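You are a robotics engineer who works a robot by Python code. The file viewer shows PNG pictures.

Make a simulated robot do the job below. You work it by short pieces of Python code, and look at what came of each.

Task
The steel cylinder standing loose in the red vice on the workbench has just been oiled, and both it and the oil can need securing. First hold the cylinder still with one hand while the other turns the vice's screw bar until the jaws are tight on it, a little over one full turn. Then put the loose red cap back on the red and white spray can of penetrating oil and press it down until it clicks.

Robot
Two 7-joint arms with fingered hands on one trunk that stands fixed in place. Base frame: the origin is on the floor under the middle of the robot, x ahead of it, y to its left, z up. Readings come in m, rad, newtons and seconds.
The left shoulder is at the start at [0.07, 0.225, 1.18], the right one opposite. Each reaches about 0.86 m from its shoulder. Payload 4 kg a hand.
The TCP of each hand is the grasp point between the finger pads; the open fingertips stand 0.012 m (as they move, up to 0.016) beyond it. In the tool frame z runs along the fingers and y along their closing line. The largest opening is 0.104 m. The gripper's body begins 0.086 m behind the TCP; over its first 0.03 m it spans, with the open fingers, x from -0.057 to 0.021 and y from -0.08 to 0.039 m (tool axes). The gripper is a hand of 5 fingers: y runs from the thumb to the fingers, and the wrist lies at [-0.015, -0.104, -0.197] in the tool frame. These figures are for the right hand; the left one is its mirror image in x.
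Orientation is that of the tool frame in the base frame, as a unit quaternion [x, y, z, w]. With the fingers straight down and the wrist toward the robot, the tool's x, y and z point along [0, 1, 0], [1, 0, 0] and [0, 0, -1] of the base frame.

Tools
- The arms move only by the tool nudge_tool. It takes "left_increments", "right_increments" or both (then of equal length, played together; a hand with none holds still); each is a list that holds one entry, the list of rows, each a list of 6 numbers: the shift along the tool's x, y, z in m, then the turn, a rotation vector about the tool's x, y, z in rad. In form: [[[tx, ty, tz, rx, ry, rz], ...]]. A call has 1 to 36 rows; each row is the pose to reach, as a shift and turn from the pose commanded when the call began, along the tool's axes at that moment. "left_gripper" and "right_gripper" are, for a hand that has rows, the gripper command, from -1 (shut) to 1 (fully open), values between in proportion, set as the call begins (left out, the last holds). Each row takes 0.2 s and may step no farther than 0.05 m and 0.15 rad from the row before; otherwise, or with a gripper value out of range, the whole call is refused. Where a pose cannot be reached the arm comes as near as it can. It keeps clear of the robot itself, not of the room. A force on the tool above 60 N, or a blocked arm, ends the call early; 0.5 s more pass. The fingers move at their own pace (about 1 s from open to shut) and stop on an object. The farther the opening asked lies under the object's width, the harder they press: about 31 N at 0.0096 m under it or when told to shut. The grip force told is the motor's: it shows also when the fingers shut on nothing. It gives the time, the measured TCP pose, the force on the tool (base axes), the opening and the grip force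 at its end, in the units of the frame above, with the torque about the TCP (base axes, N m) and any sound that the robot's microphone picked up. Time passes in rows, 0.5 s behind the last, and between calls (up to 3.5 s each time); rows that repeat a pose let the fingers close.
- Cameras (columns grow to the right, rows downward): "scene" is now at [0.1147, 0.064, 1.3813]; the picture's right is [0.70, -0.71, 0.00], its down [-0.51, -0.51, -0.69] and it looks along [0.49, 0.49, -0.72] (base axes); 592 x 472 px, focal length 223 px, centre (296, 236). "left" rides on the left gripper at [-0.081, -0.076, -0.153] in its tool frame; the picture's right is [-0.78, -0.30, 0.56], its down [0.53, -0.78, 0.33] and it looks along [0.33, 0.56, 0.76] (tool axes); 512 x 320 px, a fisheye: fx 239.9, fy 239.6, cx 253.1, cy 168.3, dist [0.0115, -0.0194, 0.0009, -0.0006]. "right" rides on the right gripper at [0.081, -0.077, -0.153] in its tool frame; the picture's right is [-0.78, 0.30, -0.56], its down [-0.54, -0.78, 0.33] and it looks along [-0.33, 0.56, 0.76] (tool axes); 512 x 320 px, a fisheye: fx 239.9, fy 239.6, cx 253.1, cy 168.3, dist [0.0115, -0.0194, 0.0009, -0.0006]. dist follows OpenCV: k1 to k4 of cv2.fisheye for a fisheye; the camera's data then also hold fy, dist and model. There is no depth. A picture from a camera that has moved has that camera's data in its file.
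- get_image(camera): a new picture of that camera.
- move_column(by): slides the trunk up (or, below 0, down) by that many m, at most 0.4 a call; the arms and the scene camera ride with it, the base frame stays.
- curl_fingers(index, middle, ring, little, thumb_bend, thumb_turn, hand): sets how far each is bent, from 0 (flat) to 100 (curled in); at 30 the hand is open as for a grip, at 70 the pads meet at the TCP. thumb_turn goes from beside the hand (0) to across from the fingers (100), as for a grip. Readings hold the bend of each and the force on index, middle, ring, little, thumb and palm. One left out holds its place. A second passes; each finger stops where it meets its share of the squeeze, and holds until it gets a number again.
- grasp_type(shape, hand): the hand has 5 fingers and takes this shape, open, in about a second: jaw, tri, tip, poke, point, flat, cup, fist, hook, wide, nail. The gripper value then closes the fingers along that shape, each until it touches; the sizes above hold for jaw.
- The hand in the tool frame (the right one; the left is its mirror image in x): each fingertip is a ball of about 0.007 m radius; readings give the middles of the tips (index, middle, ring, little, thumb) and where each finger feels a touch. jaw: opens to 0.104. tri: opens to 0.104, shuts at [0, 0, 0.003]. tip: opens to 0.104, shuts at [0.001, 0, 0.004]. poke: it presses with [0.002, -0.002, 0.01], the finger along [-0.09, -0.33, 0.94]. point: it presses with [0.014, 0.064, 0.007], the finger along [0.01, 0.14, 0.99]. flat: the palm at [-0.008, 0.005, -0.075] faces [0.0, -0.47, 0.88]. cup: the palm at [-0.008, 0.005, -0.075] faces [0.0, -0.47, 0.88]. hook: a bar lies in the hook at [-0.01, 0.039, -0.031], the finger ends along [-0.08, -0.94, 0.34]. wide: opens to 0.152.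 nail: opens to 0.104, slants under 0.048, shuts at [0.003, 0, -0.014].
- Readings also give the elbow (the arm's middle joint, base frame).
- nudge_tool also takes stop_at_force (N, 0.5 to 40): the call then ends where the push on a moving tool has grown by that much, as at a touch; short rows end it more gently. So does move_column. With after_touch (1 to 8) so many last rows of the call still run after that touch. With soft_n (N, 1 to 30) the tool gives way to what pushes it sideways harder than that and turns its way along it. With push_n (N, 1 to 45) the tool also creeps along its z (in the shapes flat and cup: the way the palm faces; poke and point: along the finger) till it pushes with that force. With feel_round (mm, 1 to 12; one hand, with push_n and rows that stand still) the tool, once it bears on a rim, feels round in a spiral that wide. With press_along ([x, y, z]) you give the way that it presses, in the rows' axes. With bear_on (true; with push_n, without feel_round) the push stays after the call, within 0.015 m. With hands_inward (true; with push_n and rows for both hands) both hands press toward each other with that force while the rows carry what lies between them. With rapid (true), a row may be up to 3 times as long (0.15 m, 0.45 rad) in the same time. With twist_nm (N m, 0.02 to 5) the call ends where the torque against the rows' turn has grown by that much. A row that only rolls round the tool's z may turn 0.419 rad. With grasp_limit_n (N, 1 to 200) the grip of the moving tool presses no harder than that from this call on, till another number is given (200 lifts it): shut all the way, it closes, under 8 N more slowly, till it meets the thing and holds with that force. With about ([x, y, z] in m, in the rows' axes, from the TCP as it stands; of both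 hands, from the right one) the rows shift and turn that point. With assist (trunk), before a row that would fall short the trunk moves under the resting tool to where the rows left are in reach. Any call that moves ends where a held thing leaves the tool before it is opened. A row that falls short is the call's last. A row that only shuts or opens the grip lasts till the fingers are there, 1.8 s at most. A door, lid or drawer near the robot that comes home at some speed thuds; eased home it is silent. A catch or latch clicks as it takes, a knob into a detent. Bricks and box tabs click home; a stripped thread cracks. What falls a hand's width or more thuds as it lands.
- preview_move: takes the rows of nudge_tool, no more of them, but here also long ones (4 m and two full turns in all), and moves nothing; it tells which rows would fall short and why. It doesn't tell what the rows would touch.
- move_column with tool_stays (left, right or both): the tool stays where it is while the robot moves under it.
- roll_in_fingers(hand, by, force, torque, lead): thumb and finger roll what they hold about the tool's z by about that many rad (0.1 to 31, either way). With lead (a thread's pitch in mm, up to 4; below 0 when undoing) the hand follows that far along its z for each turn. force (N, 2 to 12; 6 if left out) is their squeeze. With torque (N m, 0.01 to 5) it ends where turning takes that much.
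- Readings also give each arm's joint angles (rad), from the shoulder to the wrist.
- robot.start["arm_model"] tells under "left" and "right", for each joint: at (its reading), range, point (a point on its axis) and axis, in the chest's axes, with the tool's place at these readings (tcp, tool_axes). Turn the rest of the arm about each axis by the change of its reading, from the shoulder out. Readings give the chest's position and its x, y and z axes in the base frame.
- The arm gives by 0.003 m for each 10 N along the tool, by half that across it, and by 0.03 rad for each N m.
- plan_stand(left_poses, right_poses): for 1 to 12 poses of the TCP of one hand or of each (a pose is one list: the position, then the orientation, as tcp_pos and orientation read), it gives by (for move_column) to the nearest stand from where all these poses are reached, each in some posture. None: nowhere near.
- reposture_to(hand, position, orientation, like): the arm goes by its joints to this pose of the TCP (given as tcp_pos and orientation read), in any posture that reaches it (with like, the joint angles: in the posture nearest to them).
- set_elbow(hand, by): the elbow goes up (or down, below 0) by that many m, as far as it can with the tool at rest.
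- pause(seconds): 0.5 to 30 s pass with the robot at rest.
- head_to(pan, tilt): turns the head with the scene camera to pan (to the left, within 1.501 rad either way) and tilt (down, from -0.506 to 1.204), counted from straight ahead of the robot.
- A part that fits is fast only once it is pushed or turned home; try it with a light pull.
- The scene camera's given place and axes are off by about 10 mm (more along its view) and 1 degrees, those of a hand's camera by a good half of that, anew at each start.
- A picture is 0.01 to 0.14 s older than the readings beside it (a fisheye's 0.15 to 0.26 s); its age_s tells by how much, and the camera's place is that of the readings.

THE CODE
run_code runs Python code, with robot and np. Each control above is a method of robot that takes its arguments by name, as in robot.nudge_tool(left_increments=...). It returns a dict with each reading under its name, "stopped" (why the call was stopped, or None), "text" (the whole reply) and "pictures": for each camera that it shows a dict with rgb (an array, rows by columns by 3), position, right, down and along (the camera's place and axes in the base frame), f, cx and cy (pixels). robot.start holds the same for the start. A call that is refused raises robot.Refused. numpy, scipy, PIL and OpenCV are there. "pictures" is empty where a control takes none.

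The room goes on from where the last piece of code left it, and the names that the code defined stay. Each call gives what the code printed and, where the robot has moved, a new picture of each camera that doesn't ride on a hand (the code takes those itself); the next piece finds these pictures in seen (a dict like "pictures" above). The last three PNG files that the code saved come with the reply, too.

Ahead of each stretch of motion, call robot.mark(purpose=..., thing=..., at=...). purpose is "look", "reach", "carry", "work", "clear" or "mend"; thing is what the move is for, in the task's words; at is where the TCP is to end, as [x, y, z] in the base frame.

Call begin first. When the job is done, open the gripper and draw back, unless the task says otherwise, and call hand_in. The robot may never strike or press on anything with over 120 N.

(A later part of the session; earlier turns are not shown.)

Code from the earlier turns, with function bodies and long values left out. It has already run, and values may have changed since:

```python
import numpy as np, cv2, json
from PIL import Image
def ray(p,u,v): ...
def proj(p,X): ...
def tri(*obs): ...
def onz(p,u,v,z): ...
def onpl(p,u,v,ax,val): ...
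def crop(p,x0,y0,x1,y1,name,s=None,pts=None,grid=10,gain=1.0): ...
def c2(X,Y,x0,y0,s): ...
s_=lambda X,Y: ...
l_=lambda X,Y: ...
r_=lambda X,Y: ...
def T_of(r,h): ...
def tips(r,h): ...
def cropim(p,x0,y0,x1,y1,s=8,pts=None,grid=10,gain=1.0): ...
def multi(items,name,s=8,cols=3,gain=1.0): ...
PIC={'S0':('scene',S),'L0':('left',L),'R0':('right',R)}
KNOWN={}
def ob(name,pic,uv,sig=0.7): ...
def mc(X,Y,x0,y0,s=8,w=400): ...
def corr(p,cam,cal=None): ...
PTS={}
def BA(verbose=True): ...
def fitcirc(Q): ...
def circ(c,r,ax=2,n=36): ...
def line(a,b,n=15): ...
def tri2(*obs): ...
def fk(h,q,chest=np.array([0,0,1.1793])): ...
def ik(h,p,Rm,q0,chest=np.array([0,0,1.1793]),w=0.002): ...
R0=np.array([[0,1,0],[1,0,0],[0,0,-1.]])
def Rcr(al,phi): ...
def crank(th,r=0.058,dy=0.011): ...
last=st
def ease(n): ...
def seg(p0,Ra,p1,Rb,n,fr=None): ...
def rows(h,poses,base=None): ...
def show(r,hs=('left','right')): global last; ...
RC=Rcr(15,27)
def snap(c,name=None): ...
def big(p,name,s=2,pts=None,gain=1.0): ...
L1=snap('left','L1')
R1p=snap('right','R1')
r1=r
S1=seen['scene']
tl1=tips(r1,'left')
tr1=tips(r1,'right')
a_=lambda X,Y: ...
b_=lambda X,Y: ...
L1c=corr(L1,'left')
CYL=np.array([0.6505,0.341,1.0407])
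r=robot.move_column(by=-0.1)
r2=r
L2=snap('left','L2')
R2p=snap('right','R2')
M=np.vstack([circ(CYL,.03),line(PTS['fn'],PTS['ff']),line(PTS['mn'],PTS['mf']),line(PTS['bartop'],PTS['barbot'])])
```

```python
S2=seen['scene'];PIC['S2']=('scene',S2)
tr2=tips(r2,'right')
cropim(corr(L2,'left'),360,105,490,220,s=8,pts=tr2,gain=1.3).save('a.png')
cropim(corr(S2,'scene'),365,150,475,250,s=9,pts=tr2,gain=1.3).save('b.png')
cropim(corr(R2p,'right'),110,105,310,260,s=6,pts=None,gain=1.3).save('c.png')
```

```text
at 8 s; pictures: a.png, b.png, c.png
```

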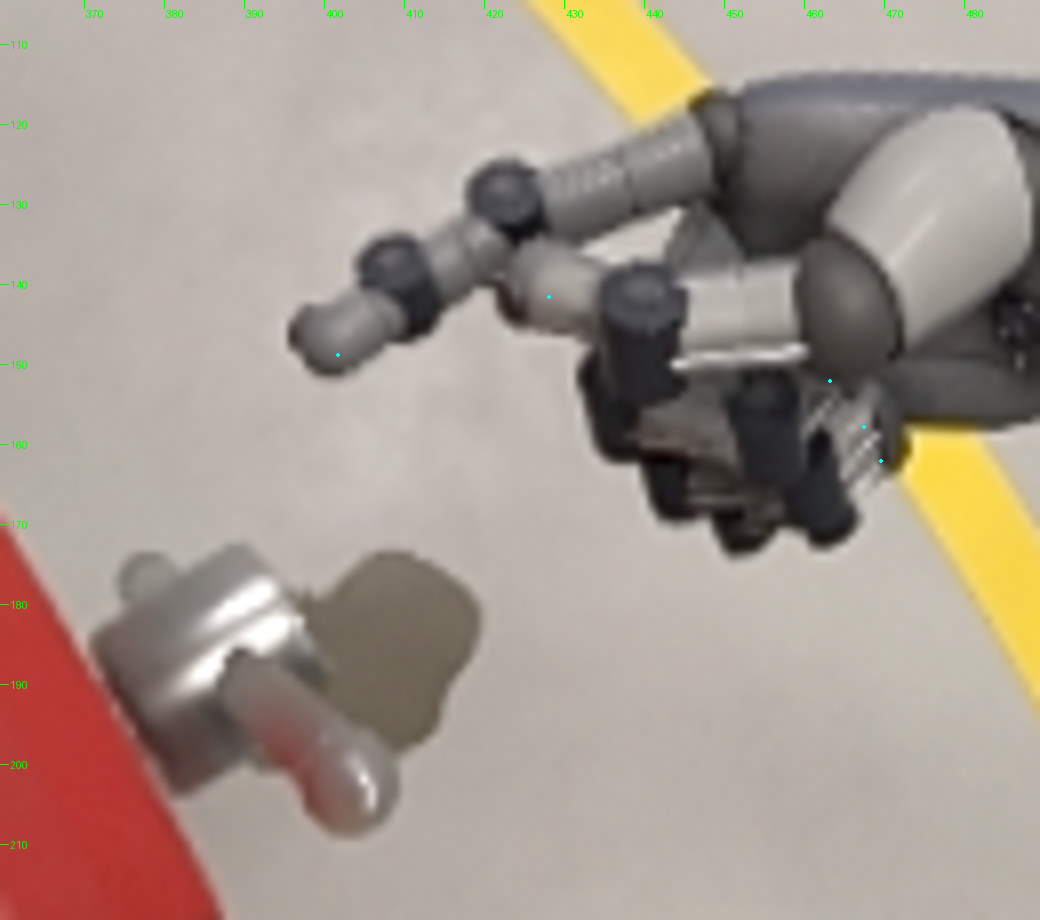

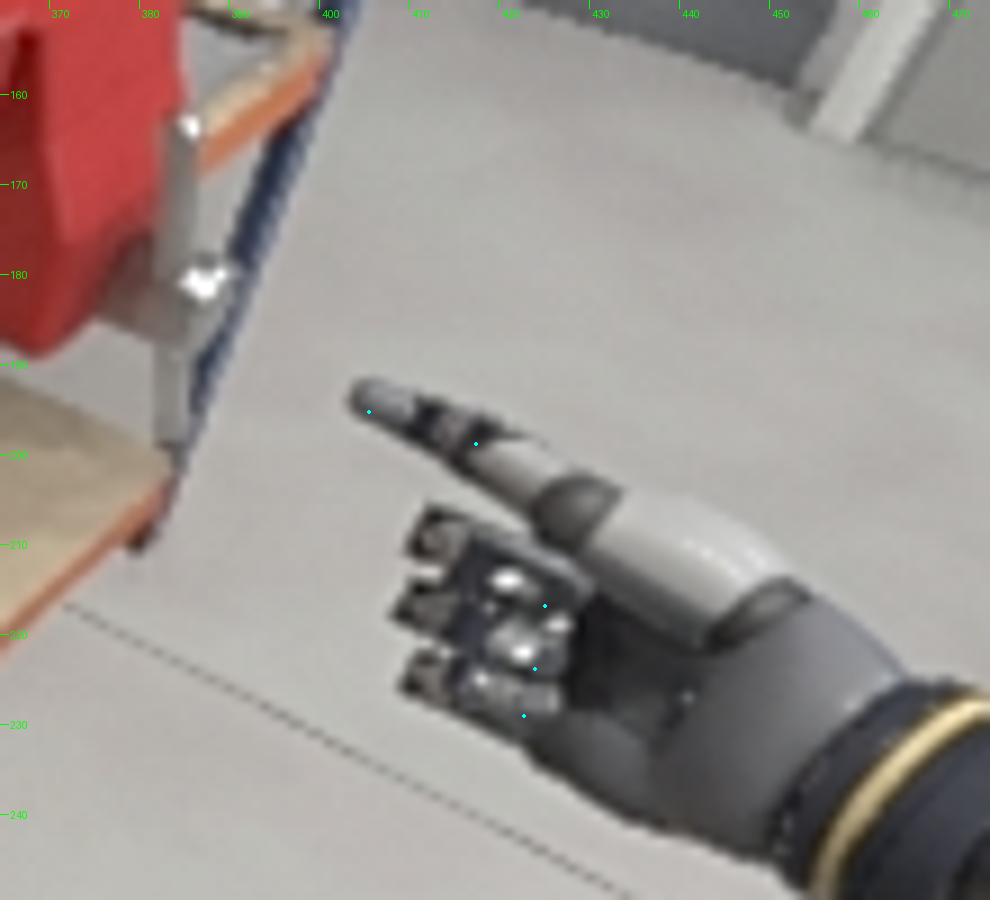

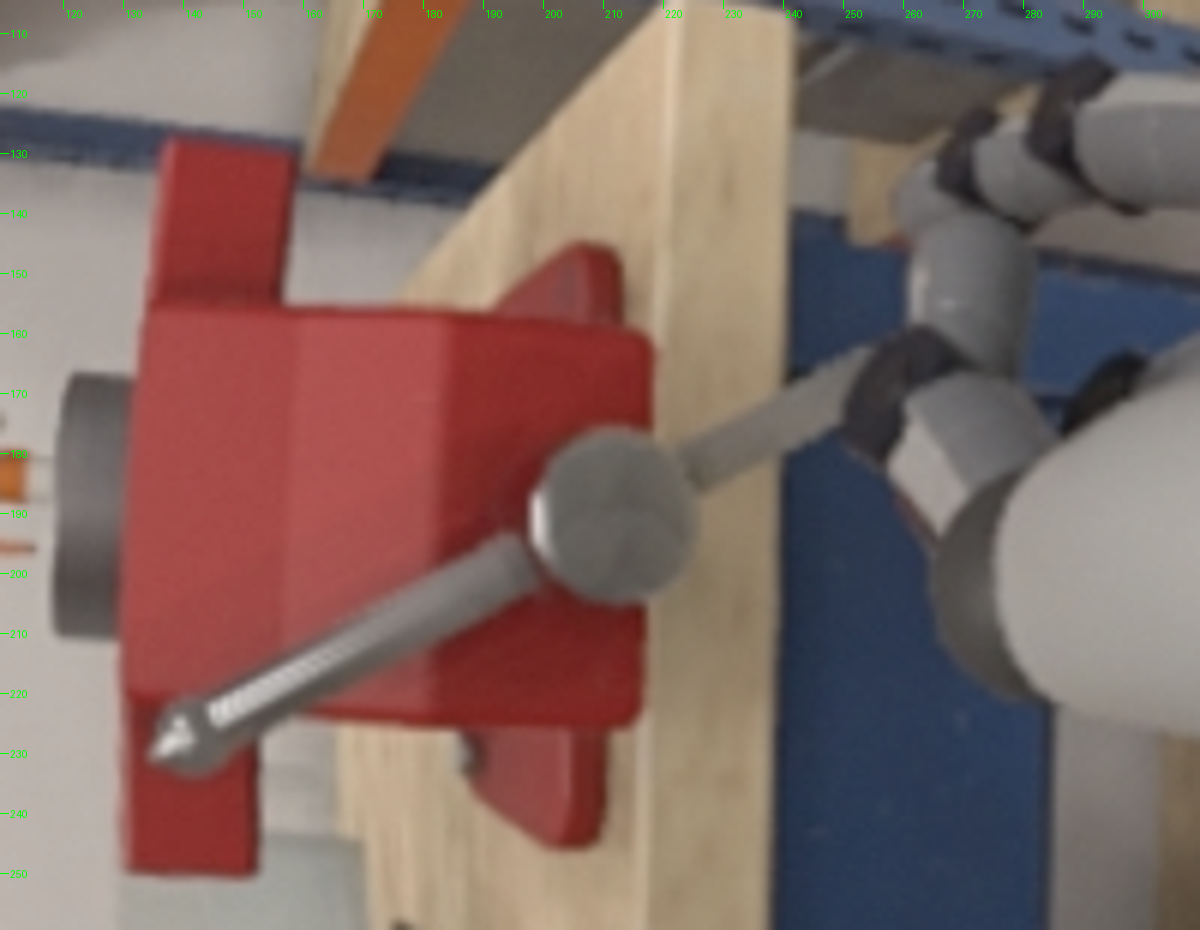

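```python
c_=lambda X,Y:c2(X,Y,110,105,6); d_=lambda X,Y:c2(X,Y,360,105,8)
ob('hubend','R2',c_(615,516),.5);ob('bartop','R2',c_(190,735),.6);ob('bartop','L2',d_(350,788),.6);ob('barbot','L2',d_(147,580),.7)
ob('jfn','R2',c_(437,725),1);ob('jff','R2',c_(452,314),1)
ob('ri2','L2',d_(328,341),1.2);KNOWN['ri2']=(tr2[0],.0015)
BA(False)
for n in ['hubend','bartop','barbot','cyl','jfn','jff']: print(n,PTS[n])
print('PIP',tri((corr(L2,'left'),*d_(605,415)),(corr(S2,'scene'),*c2(430,535,365,150,9))))
HUB=np.array([(PTS['hubend'][0]+(PTS['bartop'][0]+PTS['barbot'][0])/2)/2,PTS['bartop'][1],PTS['hubend'][2]]);print(HUB)
tipT=np.array([0.0148,0.0671,-0.0023])
RAD=0.058
def crank(th,r=RAD,dy=0.014):
    th=np.radians(th);return HUB+np.array([r*np.sin(th),dy,r*np.cos(th)])
pL=np.array([CYL[0],CYL[1],1.032]);pR=crank(129)-RC@tipT
print(pL,pR)
lp=seg(*T_of(last,'left'),pL,R0,7);rp=seg(*T_of(last,'right'),pR,RC,7)
robot.mark(purpose='reach',thing="steel cylinder (left hand) and the vice's screw bar (right hand)",at=[float(x) for x in pL])
r=robot.nudge_tool(left_increments=rows('left',lp),right_increments=rows('right',rp));show(r)
print(tips(r,'left'),tips(r,'right'))
if r['stopped'] is None and np.linalg.norm(r['left_wrist_force'])<3:
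    robot.mark(purpose='work',thing='hold the steel cylinder still',at=[float(x) for x in pL])
    r=robot.nudge_tool(left_increments=[[[0]*6]],left_gripper=-1,grasp_limit_n=16);show(r)
    print(tips(r,'left'))
L3=snap('left');R3=snap('right')
big(corr(L3,'left'),'a.png',pts=M,gain=1.2);big(corr(R3,'right'),'b.png',pts=M,gain=1.2)
```

```text
hubend [0.6504 0.225  0.9461]
bartop [0.6124 0.2358 1.0127]
barbot [0.689  0.2352 0.8816]
cyl [0.6497 0.3404 1.0404]
jfn [0.6137 0.2565 0.9683]
jff [0.6867 0.2567 0.969 ]
PIP (array([0.6594, 0.1478, 0.9049]), [0.0, 0.0])
[0.6506 0.2358 0.9461]
[0.6505 0.341  1.032 ] [0.6307 0.2346 0.9261]
t 10.2 stopped None chest [0.0004, 0.0005, 1.0812]
left pos [0.6498, 0.3403, 1.0299] q [0.707, 0.707, 0.0, 0.0] F [-0.4, 0.3, 0.5] T [0.01, -0.02, 0.02] w 0.1022 ff 0.2 [0.0, 0.0, 0.0, 0.0, 0.0, 0.0] elbow [0.254, 0.4666, 1.2121] J [-0.904, 2.278, 0.983, 1.403, 1.693, -1.011, 0.499]
right pos [0.631, 0.2361, 0.9251] q [-0.521, -0.413, -0.316, 0.677] F [0.8, 0.6, -0.4] T [0.02, -0.03, -0.01] w 0.0002 ff 0.1 [0.1, 0.0, 0.0, 0.0, 0.0, 0.0] elbow [0.3542, -0.1961, 0.9179] J [1.016, -0.035, -0.998, 0.988, -1.381, 0.499, -2.114]
>> left joints allow a turn about the tool's z of: [1.222, -1.222]
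>> right joints allow a turn about the tool's z of: [0.873, -0.349]
[[0.7079 0.331  1.0262]
 [0.709  0.3495 1.0258]
 [0.6431 0.3656 1.0842]
 [0.6419 0.377  1.091 ]
 [0.5893 0.34   1.028 ]] [[0.6907 0.2527 0.9082]
 [0.6337 0.1791 0.9131]
 [0.6257 0.1727 0.9   ]
 [0.6206 0.1686 0.8888]
 [0.672  0.2188 0.9245]]
t 12.3 stopped None chest [0.0006, 0.0006, 1.0812]
left pos [0.65, 0.3404, 1.0297] q [0.707, 0.707, 0.0, 0.0] F [-0.2, 0.4, -0.2] T [0.0, -0.02, 0.0] w 0.0551 ff 15.7 [2.2, 2.0, 0.0, 0.1, 4.4, 0.0] elbow [0.254, 0.4666, 1.2121] J [-0.904, 2.278, 0.983, 1.403, 1.695, -1.011, 0.499]
right pos [0.6311, 0.236, 0.9248] q [-0.521, -0.413, -0.316, 0.677] F [0.5, 1.0, 0.8] T [0.0, -0.02, 0.03] w 0.0002 ff 0.0 [0.0, 0.1, 0.0, 0.0, 0.0, 0.1] elbow [0.3538, -0.1978, 0.9169] J [1.014, -0.035, -0.998, 0.988, -1.382, 0.499, -2.112]
>> left_mean force: [-0.04, 0.02, -0.09]
>> left_touch: [[-0.0082, 0.0291, 0.0042], [0.006, 0.0286, 0.0041], -, -, [-0.0005, -0.0303, 0.0022]]
>> right_mean force: [-0.34, -0.05, -0.07]
>> left joints allow a turn about the tool's z of: [1.222, -1.222]
[[0.6837 0.3313 1.0252]
 [0.6844 0.3499 1.0251]
 [0.6433 0.3657 1.084 ]
 [0.6416 0.3763 1.0917]
 [0.6144 0.3399 1.0271]]
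at 12 s; pictures: scene, a.png, b.png
```

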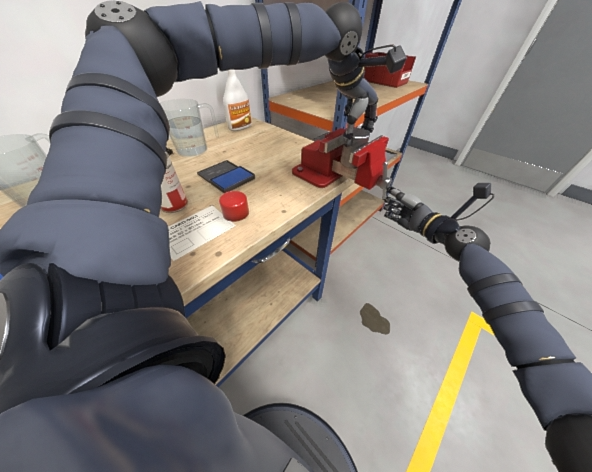

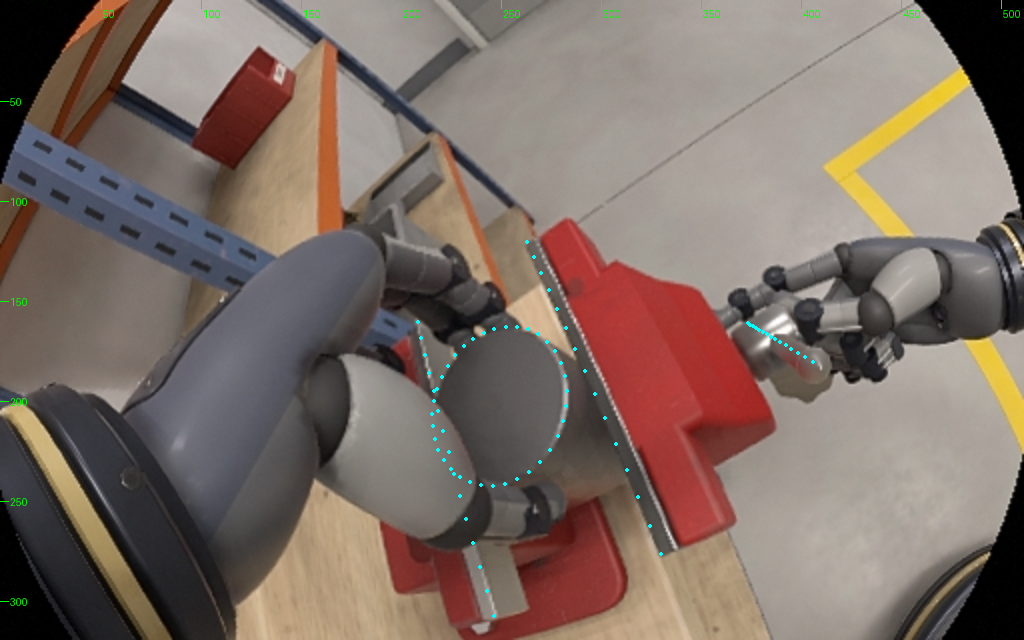

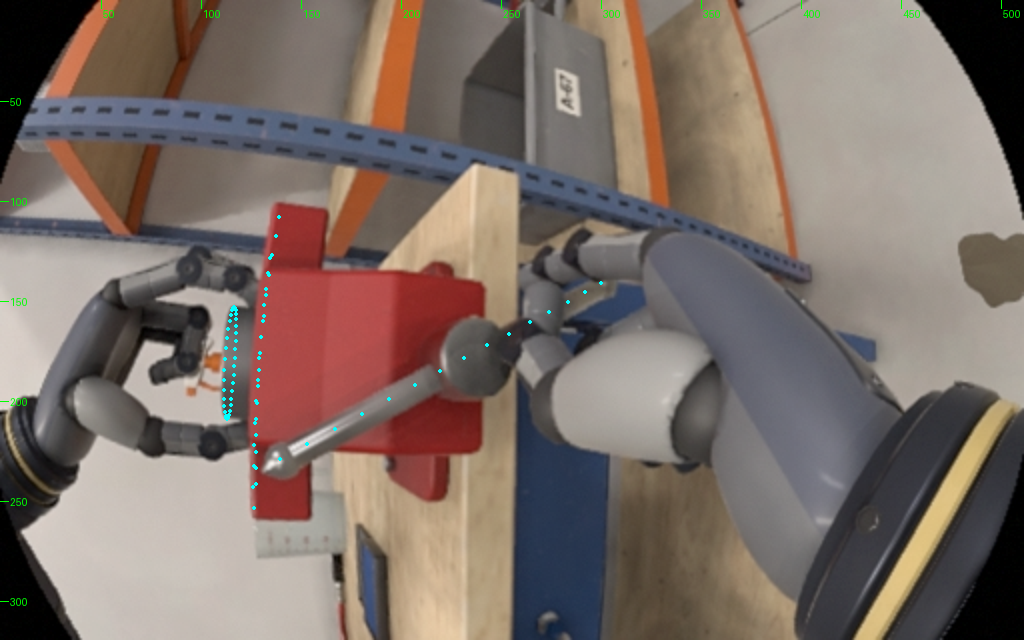

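```python
def arc_rows(th0,ths,dys=None,r0=RAD,rs=None):
    out=[]
    for i,th in enumerate(ths):
        d=crank(th,r=(r0 if rs is None else rs[i]),dy=0 if dys is None else dys[i])-crank(th0,r=r0,dy=0)
        out.append([float(x) for x in RC.T@d]+[0,0,0])
    return [out]
def tipstate(r):
    t=tips(r,'right')[0]-HUB
    print('tip r %.4f ang %.1f dy %.4f'%(np.hypot(t[0],t[2]),np.degrees(np.arctan2(t[0],t[2]))%360,t[1]),'tool',r['right_fingertips'][0],r['right_bend'],r.get('right_touch'))
tipstate(r)
TH=133.;TH1=230.
ths=TH+(TH1-TH)*ease(11)
robot.mark(purpose='work',thing="turn the vice's screw bar while the left hand holds the cylinder",at=[float(x) for x in crank(TH1)-RC@tipT])
r=robot.nudge_tool(right_increments=arc_rows(TH,ths),left_increments=[[[0]*6]*len(ths)],grasp_limit_n=200);show(r);tipstate(r)
TH=TH1
L4=snap('left');R4=snap('right')
big(corr(L4,'left'),'a.png',pts=M,gain=1.2);big(corr(R4,'right'),'b.png',pts=M,gain=1.2)
```

```text
tip r 0.0555 ang 133.6 dy 0.0169 tool [0.0124, 0.063, 0.0004] [29.0, 100.0, 100.0, 100.0, 99.0, 87.0] None
t 15.0 stopped None chest [0.0001, 0.0011, 1.0809]
left pos [0.6508, 0.3406, 1.03] q [0.706, 0.708, -0.002, -0.001] F [-0.6, 3.1, 0.4] T [0.0, 0.12, 0.04] w 0.0453 ff 31.2 [14.9, 14.1, 0.0, 0.1, 30.5, 0.0] elbow [0.254, 0.4666, 1.2121] J [-0.904, 2.278, 0.983, 1.401, 1.696, -1.014, 0.497]
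right pos [0.5461, 0.237, 0.9266] q [-0.522, -0.413, -0.315, 0.677] F [1.8, -0.6, -1.7] T [-0.06, 0.1, -0.06] w 0.0961 ff 0.1 [2.1, 0.0, 0.0, 0.0, 0.1, 0.0] elbow [0.3557, -0.2582, 0.9114] J [1.009, 0.155, -1.244, 1.438, -1.92, 0.307, -1.361]
>> left_touch: [[-0.0082, 0.029, 0.0029], [0.0083, 0.0273, 0.003], -, -, [0.0003, -0.0297, 0.0037]]
>> right_touch: [[0.0159, 0.0537, -0.0126], -, -, -, -]
>> left joints allow a turn about the tool's z of: [1.222, -1.222]
>> right joints allow a turn about the tool's z of: [1.745, -1.745]
tip r 0.0582 ang 232.4 dy 0.0182 tool [0.0128, 0.0615, 0.0011] [30.0, 100.0, 100.0, 100.0, 99.0, 87.0] [[0.0159, 0.0537, -0.0126], None, None, None, None]
at 15 s; pictures: scene, a.png, b.png
```

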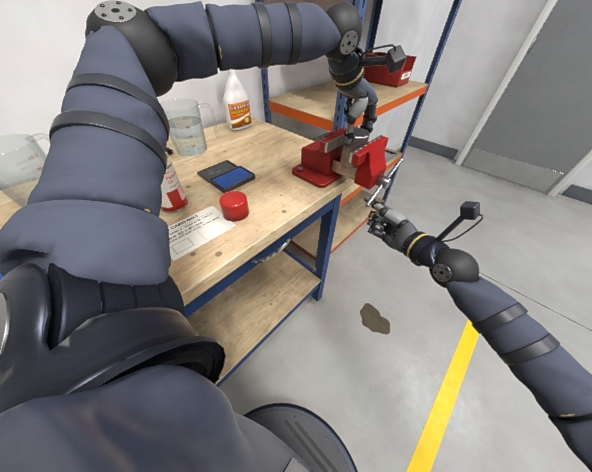

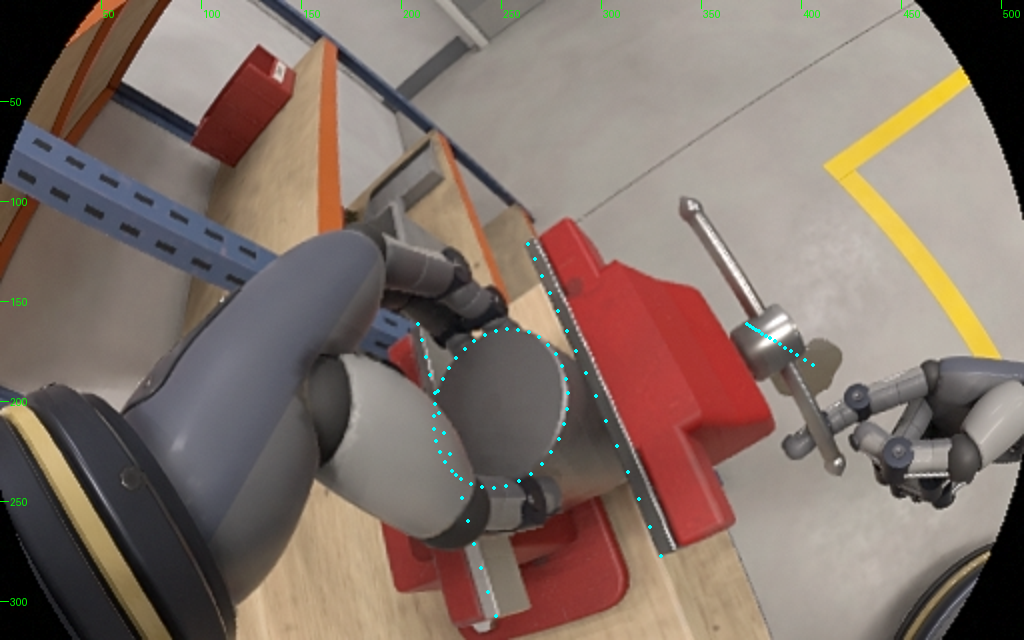

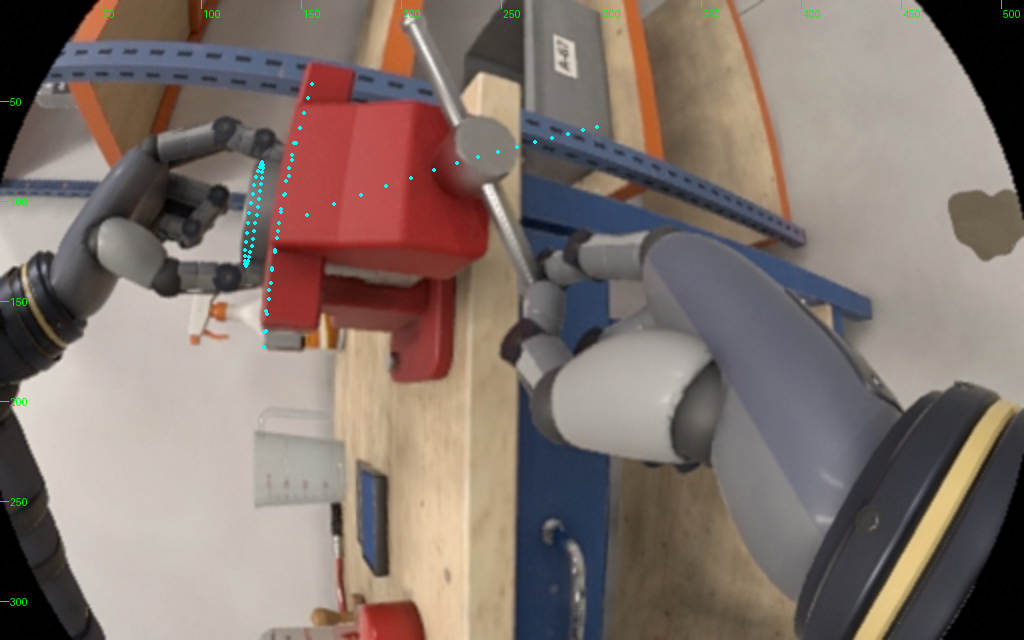

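```python
def ortho(p,cam,z,x0=0.56,x1=0.74,y0=0.20,y1=0.41,res=0.00025):
    q=corr(p,cam);xs=np.arange(x1,x0,-res);ys=np.arange(y1,y0,-res)
    X,Y=np.meshgrid(xs,ys,indexing='ij');Q=np.c_[X.ravel(),Y.ravel(),np.full(X.size,z)]
    uv=proj(q,Q).reshape(X.shape+(2,)).astype(np.float32)
    return cv2.remap(p['rgb'],uv[...,0],uv[...,1],cv2.INTER_CUBIC),xs,ys
def prof(p,z,xa,xb):
    im,xs,ys=ortho(p,'left',z);m=(xs>xa)&(xs<xb);return im[m].astype(float).mean(0),ys
def rededge(p,xa,xb,ya,yb,z=1.024):
    pr,ys=prof(p,z,xa,xb);red=pr[:,0]-pr[:,1];g=np.abs(np.gradient(cv2.GaussianBlur(red[None],(0,0),2)[0]));m=(ys>ya)&(ys<yb)
    i=np.argmax(g*m);w=g[i-6:i+7];return (ys[i-6:i+7]*w).sum()/w.sum()
def jaws(p): return np.array([rededge(p,.60,.70,.295,.315),rededge(p,.583,.595,.378,.39)])
print(jaws(L3),jaws(L4))
ims=[ortho(p,'left',1.024)[0][::2,::2] for p in (L3,L4)]
Image.fromarray(np.hstack(ims)).resize((1680,720)).save('a.png')
TH1=470.
ths=TH+(TH1-TH)*ease(26)
r_=robot.preview_move(right_increments=arc_rows(TH,ths));print(r_['text'])
q=np.array(r['right_joint angles']);ch=np.array(r['chest position'])
for th in range(230,620,30):
    q,e=ik('right',crank(th)-RC@tipT,RC,q,ch);print(th,q.round(2),round(e,4))
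```

```text
[0.3037 0.3846] [0.3038 0.384 ]
every row is in reach
right fingertips at the last pose, as now bent (base frame): [[0.701, 0.252, 0.93], [0.646, 0.179, 0.933], [0.638, 0.172, 0.92], [0.633, 0.168, 0.909], [0.684, 0.218, 0.945]]
230 [ 1.    0.16 -1.25  1.45 -1.92  0.3  -1.37] 0.0
260 [ 0.98  0.16 -1.17  1.54 -2.08  0.4  -1.23] 0.0
290 [ 1.02  0.15 -1.14  1.56 -2.08  0.45 -1.19] 0.0
320 [ 1.09  0.14 -1.13  1.5  -1.99  0.47 -1.24] 0.0
350 [ 1.13  0.11 -1.1   1.39 -1.82  0.48 -1.39] 0.0
380 [ 1.14  0.05 -1.04  1.24 -1.67  0.51 -1.62] 0.0
410 [ 1.11 -0.01 -0.98  1.09 -1.55  0.55 -1.84] 0.0
440 [ 1.08 -0.05 -0.92  0.98 -1.48  0.57 -2.01] 0.0
470 [ 1.02 -0.07 -0.91  0.96 -1.45  0.56 -2.1 ] 0.0
500 [ 0.96 -0.04 -0.93  1.02 -1.48  0.53 -2.1 ] 0.0
530 [ 0.9   0.01 -0.99  1.16 -1.57  0.47 -1.98] 0.0
560 [ 0.87  0.06 -1.02  1.31 -1.75  0.44 -1.77] 0.0
590 [ 0.83  0.08 -1.    1.45 -1.96  0.49 -1.56] 0.0
at 15 s; pictures: scene, a.png
```

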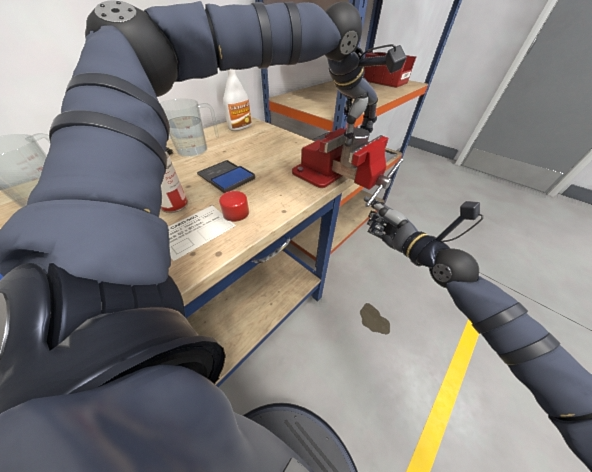

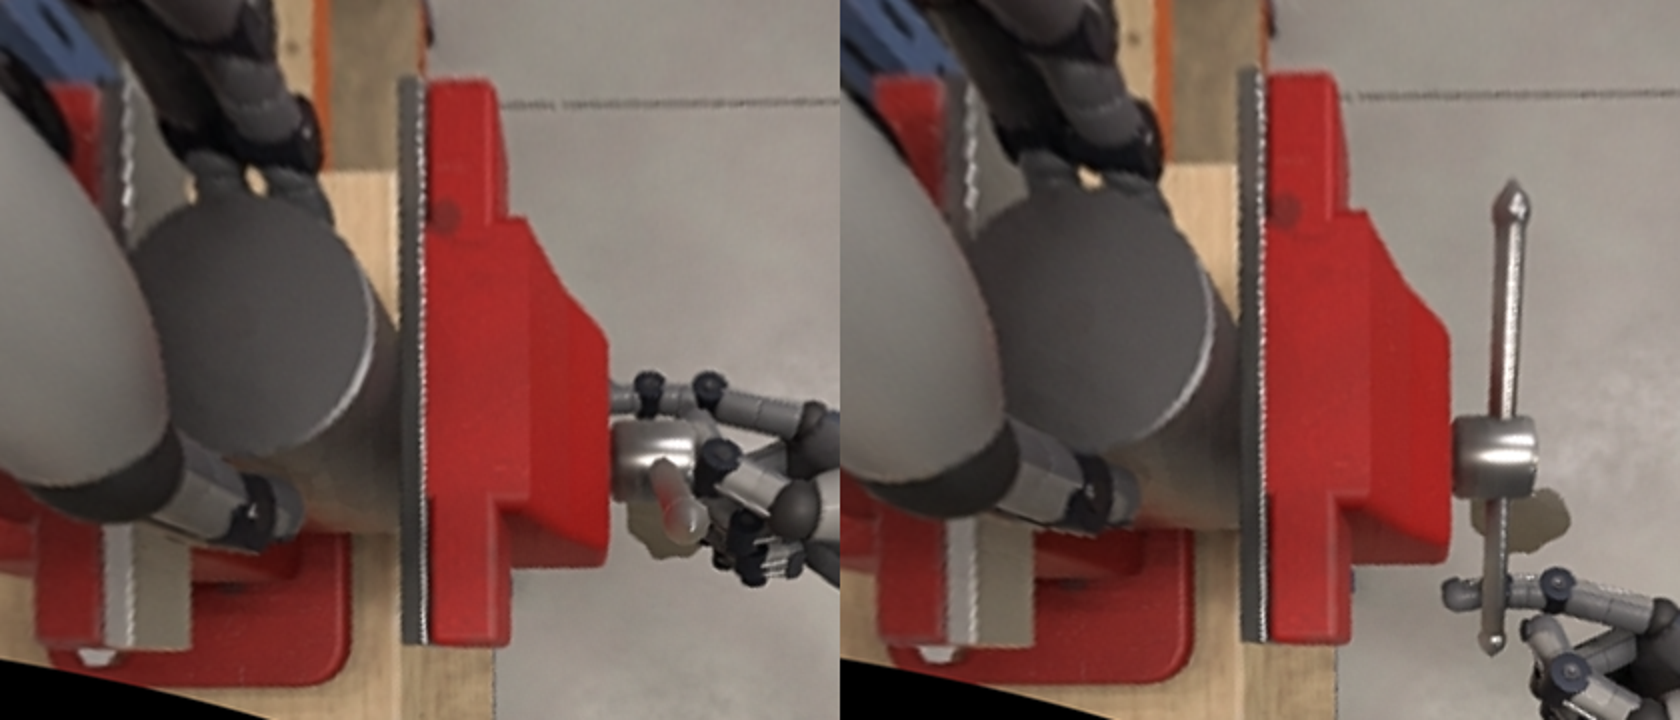

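```python
robot.mark(purpose='work',thing="turn the vice's screw bar while the left hand holds the cylinder",at=[float(x) for x in crank(TH1)-RC@tipT])
fr=ease(24);ths=TH+(TH1-TH)*fr
r=robot.nudge_tool(right_increments=arc_rows(TH,ths,dys=0.001*fr));show(r);tipstate(r)
TH=TH1
L5=snap('left');R5=snap('right')
print(jaws(L3),jaws(L4),jaws(L5),r['left_fingertips'])
ims=[ortho(p,'left',1.024)[0][::2,::2] for p in (L4,L5)]
Image.fromarray(np.hstack(ims)).resize((1680,720)).save('a.png')
big(corr(R5,'right'),'b.png',pts=M,gain=1.2)
```

```text
t 20.4 stopped None chest [-0.0006, 0.0022, 1.0799]
left pos [0.65, 0.3439, 1.0304] q [0.705, 0.709, 0.001, -0.001] F [-0.3, 7.9, 1.7] T [0.0, 0.02, 0.03] w 0.0448 ff 30.6 [16.3, 16.9, 0.0, 0.1, 31.7, 0.1] elbow [0.2557, 0.4665, 1.211] J [-0.902, 2.276, 0.981, 1.4, 1.693, -1.014, 0.496]
right pos [0.6429, 0.238, 0.946] q [-0.52, -0.416, -0.317, 0.675] F [1.3, -0.1, 1.4] T [0.0, -0.11, -0.04] w 0.0961 ff 0.1 [2.1, 0.0, 0.0, 0.0, 0.0, 0.0] elbow [0.3685, -0.1985, 0.9442] J [1.112, -0.033, -1.086, 0.929, -1.223, 0.478, -2.161]
>> left_touch: [[-0.007, 0.0291, 0.0038], [0.0081, 0.0289, 0.004], -, -, [0.0013, -0.0303, 0.0031]]
>> right_touch: [[0.0071, 0.0615, -0.0143], -, -, -, -]
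>> right joints allow a turn about the tool's z of: [0.873, -0.349]
tip r 0.0548 ang 107.3 dy 0.0174 tool [0.0128, 0.0627, -0.0011] [29.0, 100.0, 100.0, 100.0, 99.0, 87.0] [[0.0071, 0.0615, -0.0143], None, None, None, None]
[0.3037 0.3846] [0.3038 0.384 ] [0.3085 0.384 ] [[-0.008, 0.0329, 0.0047], [0.0085, 0.033, 0.0039], [0.0257, -0.0065, -0.0659], [0.0366, -0.0044, -0.0713], [0.0008, -0.0339, 0.0035]]
at 20 s; pictures: scene, a.png, b.png
```

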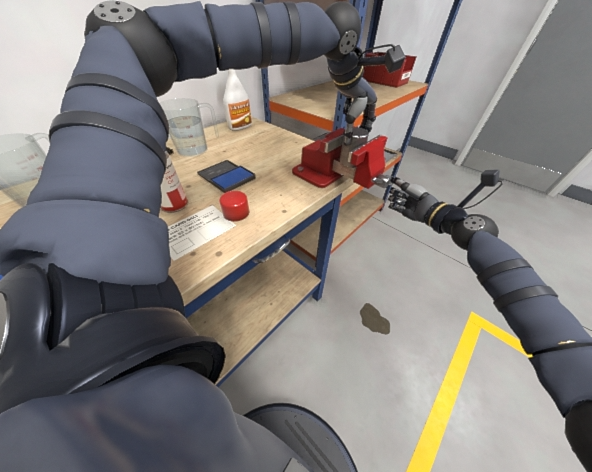

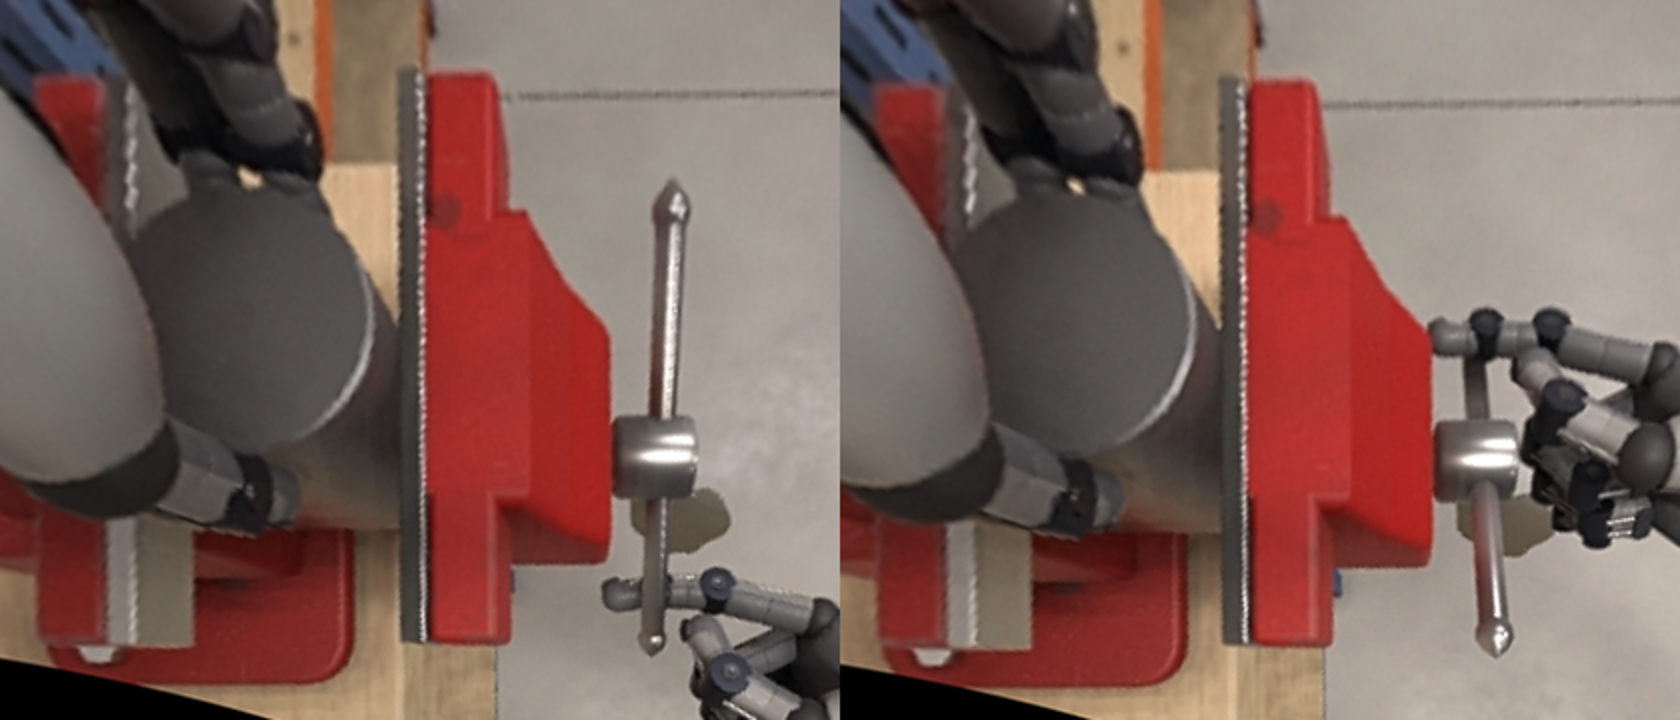

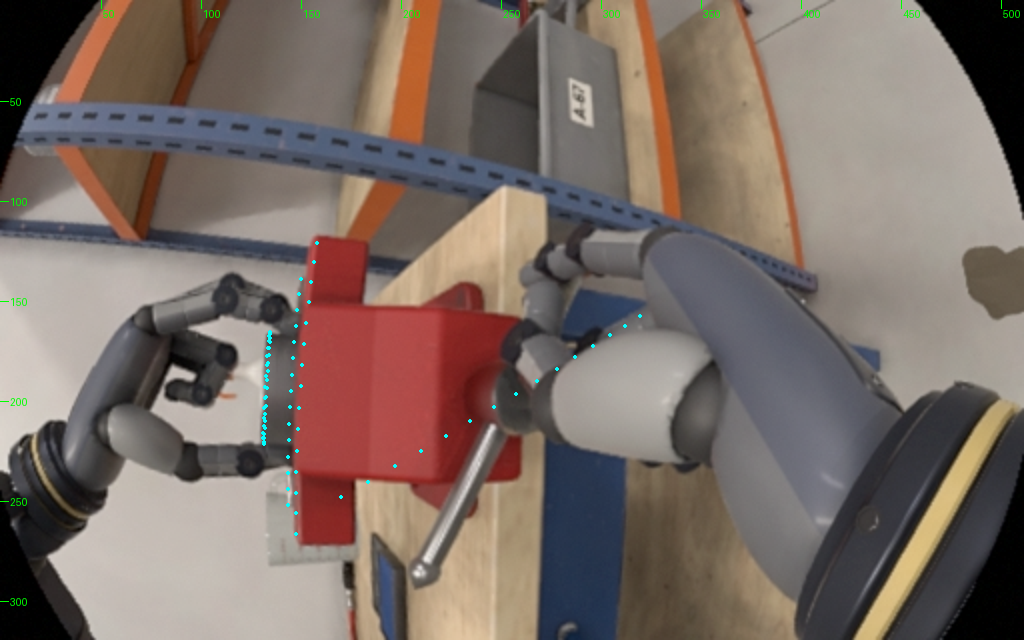

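```python
TH1=600.
ths=np.linspace(TH,TH1,27)[1:]
fr=np.clip((ths-485)/55,0,1)
rs=RAD+0.004*np.clip((ths-470)/40,0,1)
rr=arc_rows(TH,ths,dys=0.004*fr,rs=rs)
lr=[[[float(0.002*min(1,(th-TH)/50)),0,0,0,0,0] for th in ths]]
robot.mark(purpose='work',thing="turn the vice's screw bar until the jaws are tight on the cylinder",at=[float(x) for x in crank(550)-RC@tipT])
r=robot.nudge_tool(right_increments=rr,left_increments=lr,stop_at_force=12);show(r);tipstate(r)
L6=snap('left');R6=snap('right')
print(jaws(L5),jaws(L6),r['left_fingertips'])
ims=[ortho(p,'left',1.024)[0][::2,::2] for p in (L5,L6)]
Image.fromarray(np.hstack(ims)).resize((1680,720)).save('a.png')
big(corr(R6,'right'),'b.png',gain=1.2)
```

```text
t 26.5 stopped None chest [0.0009, 0.0016, 1.0794]
left pos [0.6508, 0.3481, 1.0294] q [0.706, 0.708, 0.0, -0.002] F [-1.9, 8.6, 1.0] T [0.01, 0.0, -0.08] w 0.0442 ff 30.8 [15.8, 15.8, 0.0, 0.0, 32.5, 0.1] elbow [0.2517, 0.4664, 1.2117] J [-0.901, 2.274, 0.983, 1.393, 1.698, -1.019, 0.483]
right pos [0.5366, 0.2419, 0.9301] q [-0.525, -0.409, -0.313, 0.678] F [4.2, -1.0, -4.5] T [-0.01, 0.26, -0.07] w 0.0 ff 0.0 [6.3, 0.1, 0.0, 0.1, 0.0, 0.0] elbow [0.3974, -0.2524, 1.0589] J [1.527, 0.141, -1.944, 1.471, -1.059, -0.227, -1.604]
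>> left_touch: [[-0.0072, 0.0289, 0.0038], [0.0068, 0.0289, 0.0035], -, -, [-0.0002, -0.0311, 0.0035]]
>> right_touch: [[0.0155, 0.0584, -0.0146], -, -, -, -]
>> left joints allow a turn about the tool's z of: [1.222, -1.222]
>> right joints allow a turn about the tool's z of: [1.745, -1.745]
tip r 0.0622 ang 236.9 dy 0.0215 tool [0.0133, 0.0648, -0.0012] [27.0, 100.0, 100.0, 100.0, 99.0, 87.0] [[0.0155, 0.0584, -0.0146], None, None, None, None]
[0.3085 0.384 ] [0.3117 0.3858] [[-0.008, 0.0329, 0.0047], [0.0091, 0.0322, 0.0042], [0.0257, -0.0065, -0.0659], [0.0366, -0.0044, -0.0713], [0.0002, -0.0348, 0.003]]
at 26 s; pictures: scene, a.png, b.png
```

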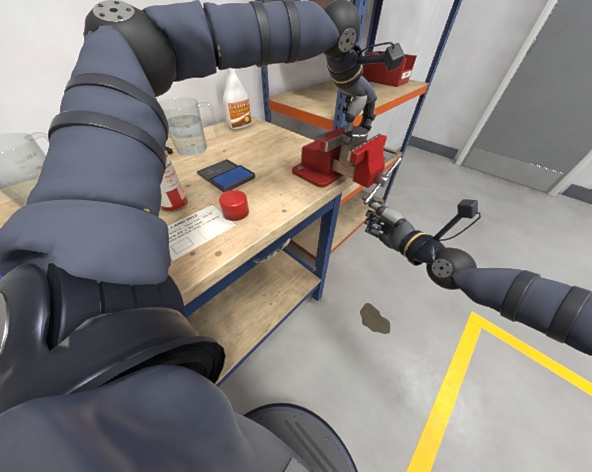

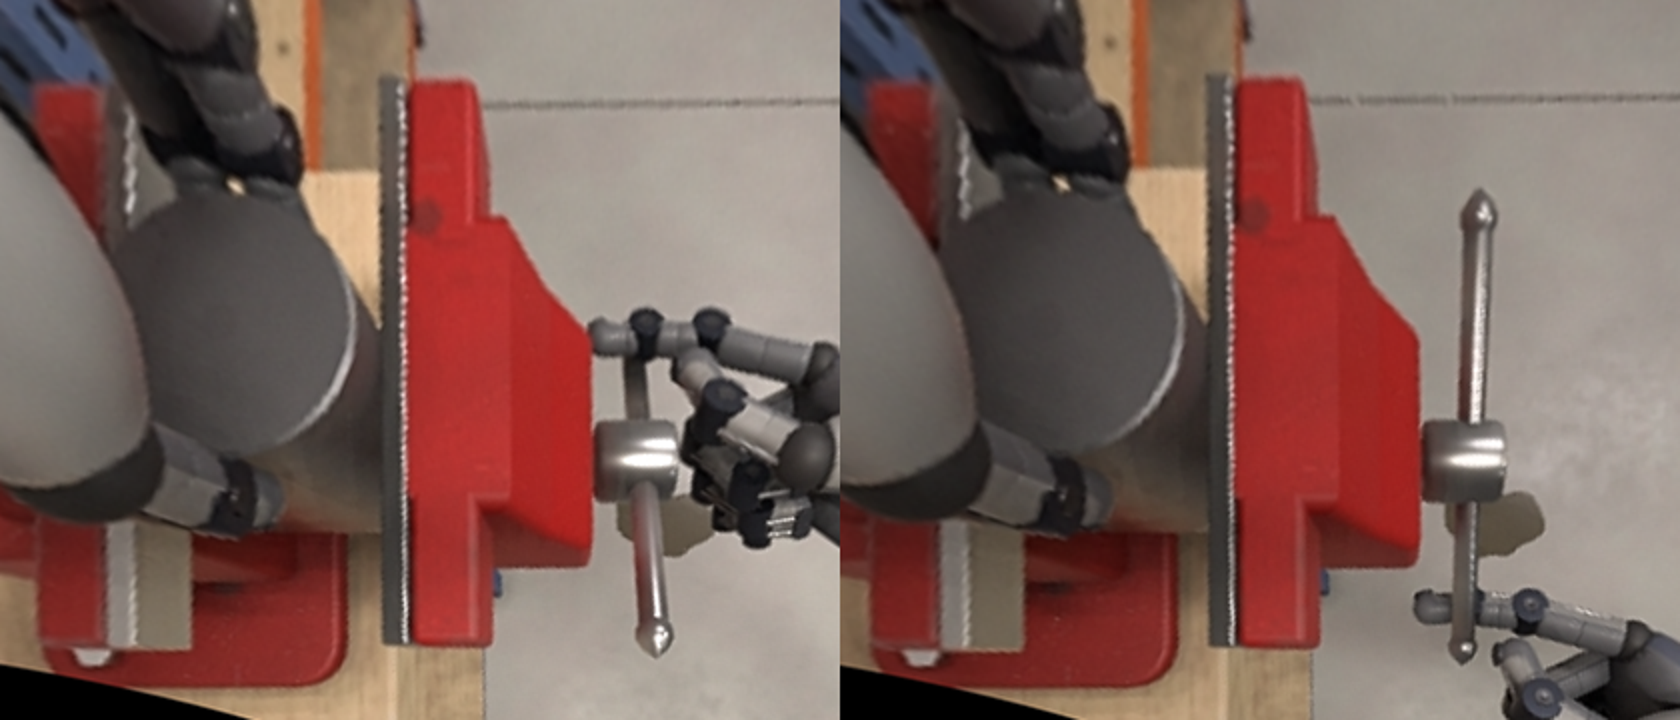

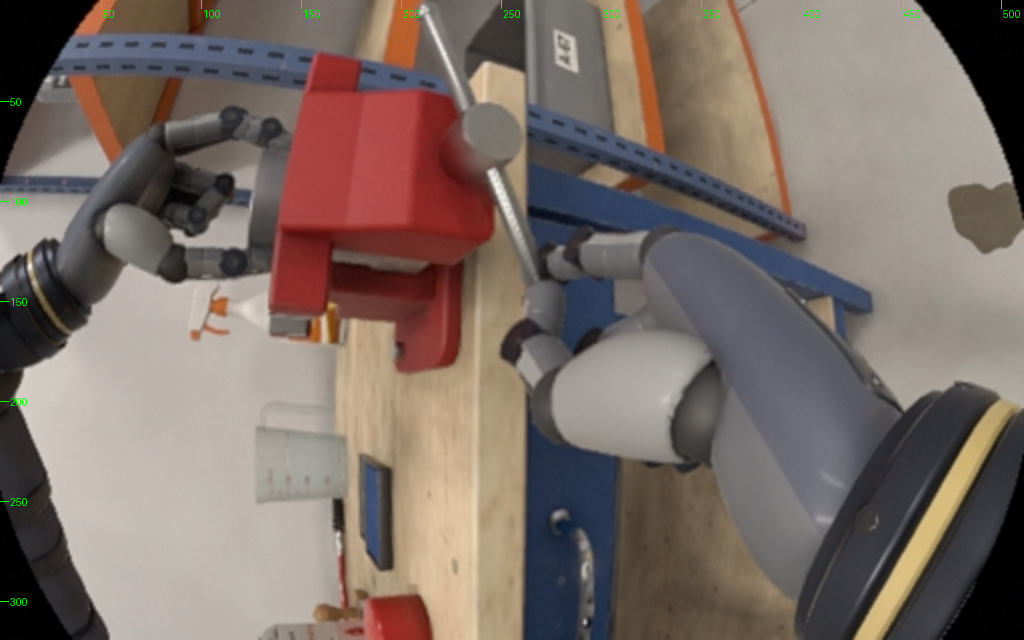

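```python
TH=600.;RADn=RAD+0.004
TH1=645.
ths=np.linspace(TH,TH1,19)[1:]
rr=arc_rows(TH,ths,r0=RADn)
print(robot.preview_move(right_increments=rr)['text'])
robot.mark(purpose='work',thing="turn the vice's screw bar until the jaws are tight on the cylinder",at=[float(x) for x in crank(620,r=RADn,dy=0.021)-RC@tipT])
r=robot.nudge_tool(right_increments=rr,stop_at_force=12);show(r);tipstate(r)
L7=snap('left');R7=snap('right')
print(jaws(L6),jaws(L7),r['left_fingertips'])
ims=[ortho(p,'left',1.024)[0][::2,::2] for p in (L6,L7)]
Image.fromarray(np.hstack(ims)).resize((1680,720)).save('a.png')
big(corr(R7,'right'),'b.png',gain=1.2)
```

```text
every row is in reach
right fingertips at the last pose, as now bent (base frame): [[0.591, 0.257, 0.964], [0.532, 0.184, 0.969], [0.524, 0.177, 0.956], [0.519, 0.173, 0.945], [0.57, 0.223, 0.981]]
t 28.4 stopped stopped in row 7 (right hand): the force on the tool changed by as much as was asked; the commanded pose now lies on the row's line, as far along as the tool got chest [0.0023, 0.0015, 1.0792]
left pos [0.6528, 0.3478, 1.0308] q [0.709, 0.705, 0.0, -0.001] F [-2.2, 5.2, 0.5] T [0.01, -0.02, -0.18] w 0.0437 ff 31.1 [15.8, 14.7, 0.1, 0.0, 32.1, 0.1] elbow [0.2509, 0.4685, 1.2105] J [-0.899, 2.271, 0.984, 1.395, 1.703, -1.018, 0.475]
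right pos [0.5331, 0.2397, 0.9324] q [-0.534, -0.397, -0.298, 0.685] F [9.9, 1.9, -10.6] T [0.02, 0.53, 0.09] w 0.0 ff 0.1 [14.0, 0.0, 0.0, 0.0, 0.1, 0.0] elbow [0.398, -0.257, 1.0665] J [1.557, 0.148, -1.957, 1.499, -1.004, -0.213, -1.599]
>> left_touch: [[-0.0082, 0.0282, 0.0042], [0.0072, 0.028, 0.0047], -, -, [0.0001, -0.0306, 0.0031]]
>> right_touch: [[0.0176, 0.0592, -0.012], -, -, -, -]
>> right joints allow a turn about the tool's z of: [1.745, -1.92]
>> stopped in row 7 (right hand): the force on the tool changed by as much as was asked; the commanded pose now lies on the row's line, as far along as the tool got
tip r 0.0643 ang 240.0 dy 0.0194 tool [0.0157, 0.0644, -0.0011] [27.0, 100.0, 100.0, 100.0, 99.0, 87.0] [[0.0176, 0.0592, -0.012], None, None, None, None]
[0.3117 0.3858] [0.3095 0.3825] [[-0.0074, 0.0313, 0.0039], [0.0097, 0.0305, 0.0035], [0.0257, -0.0065, -0.0659], [0.0366, -0.0044, -0.0713], [0.0008, -0.0345, 0.0027]]
at 28 s; pictures: scene, a.png, b.png
```

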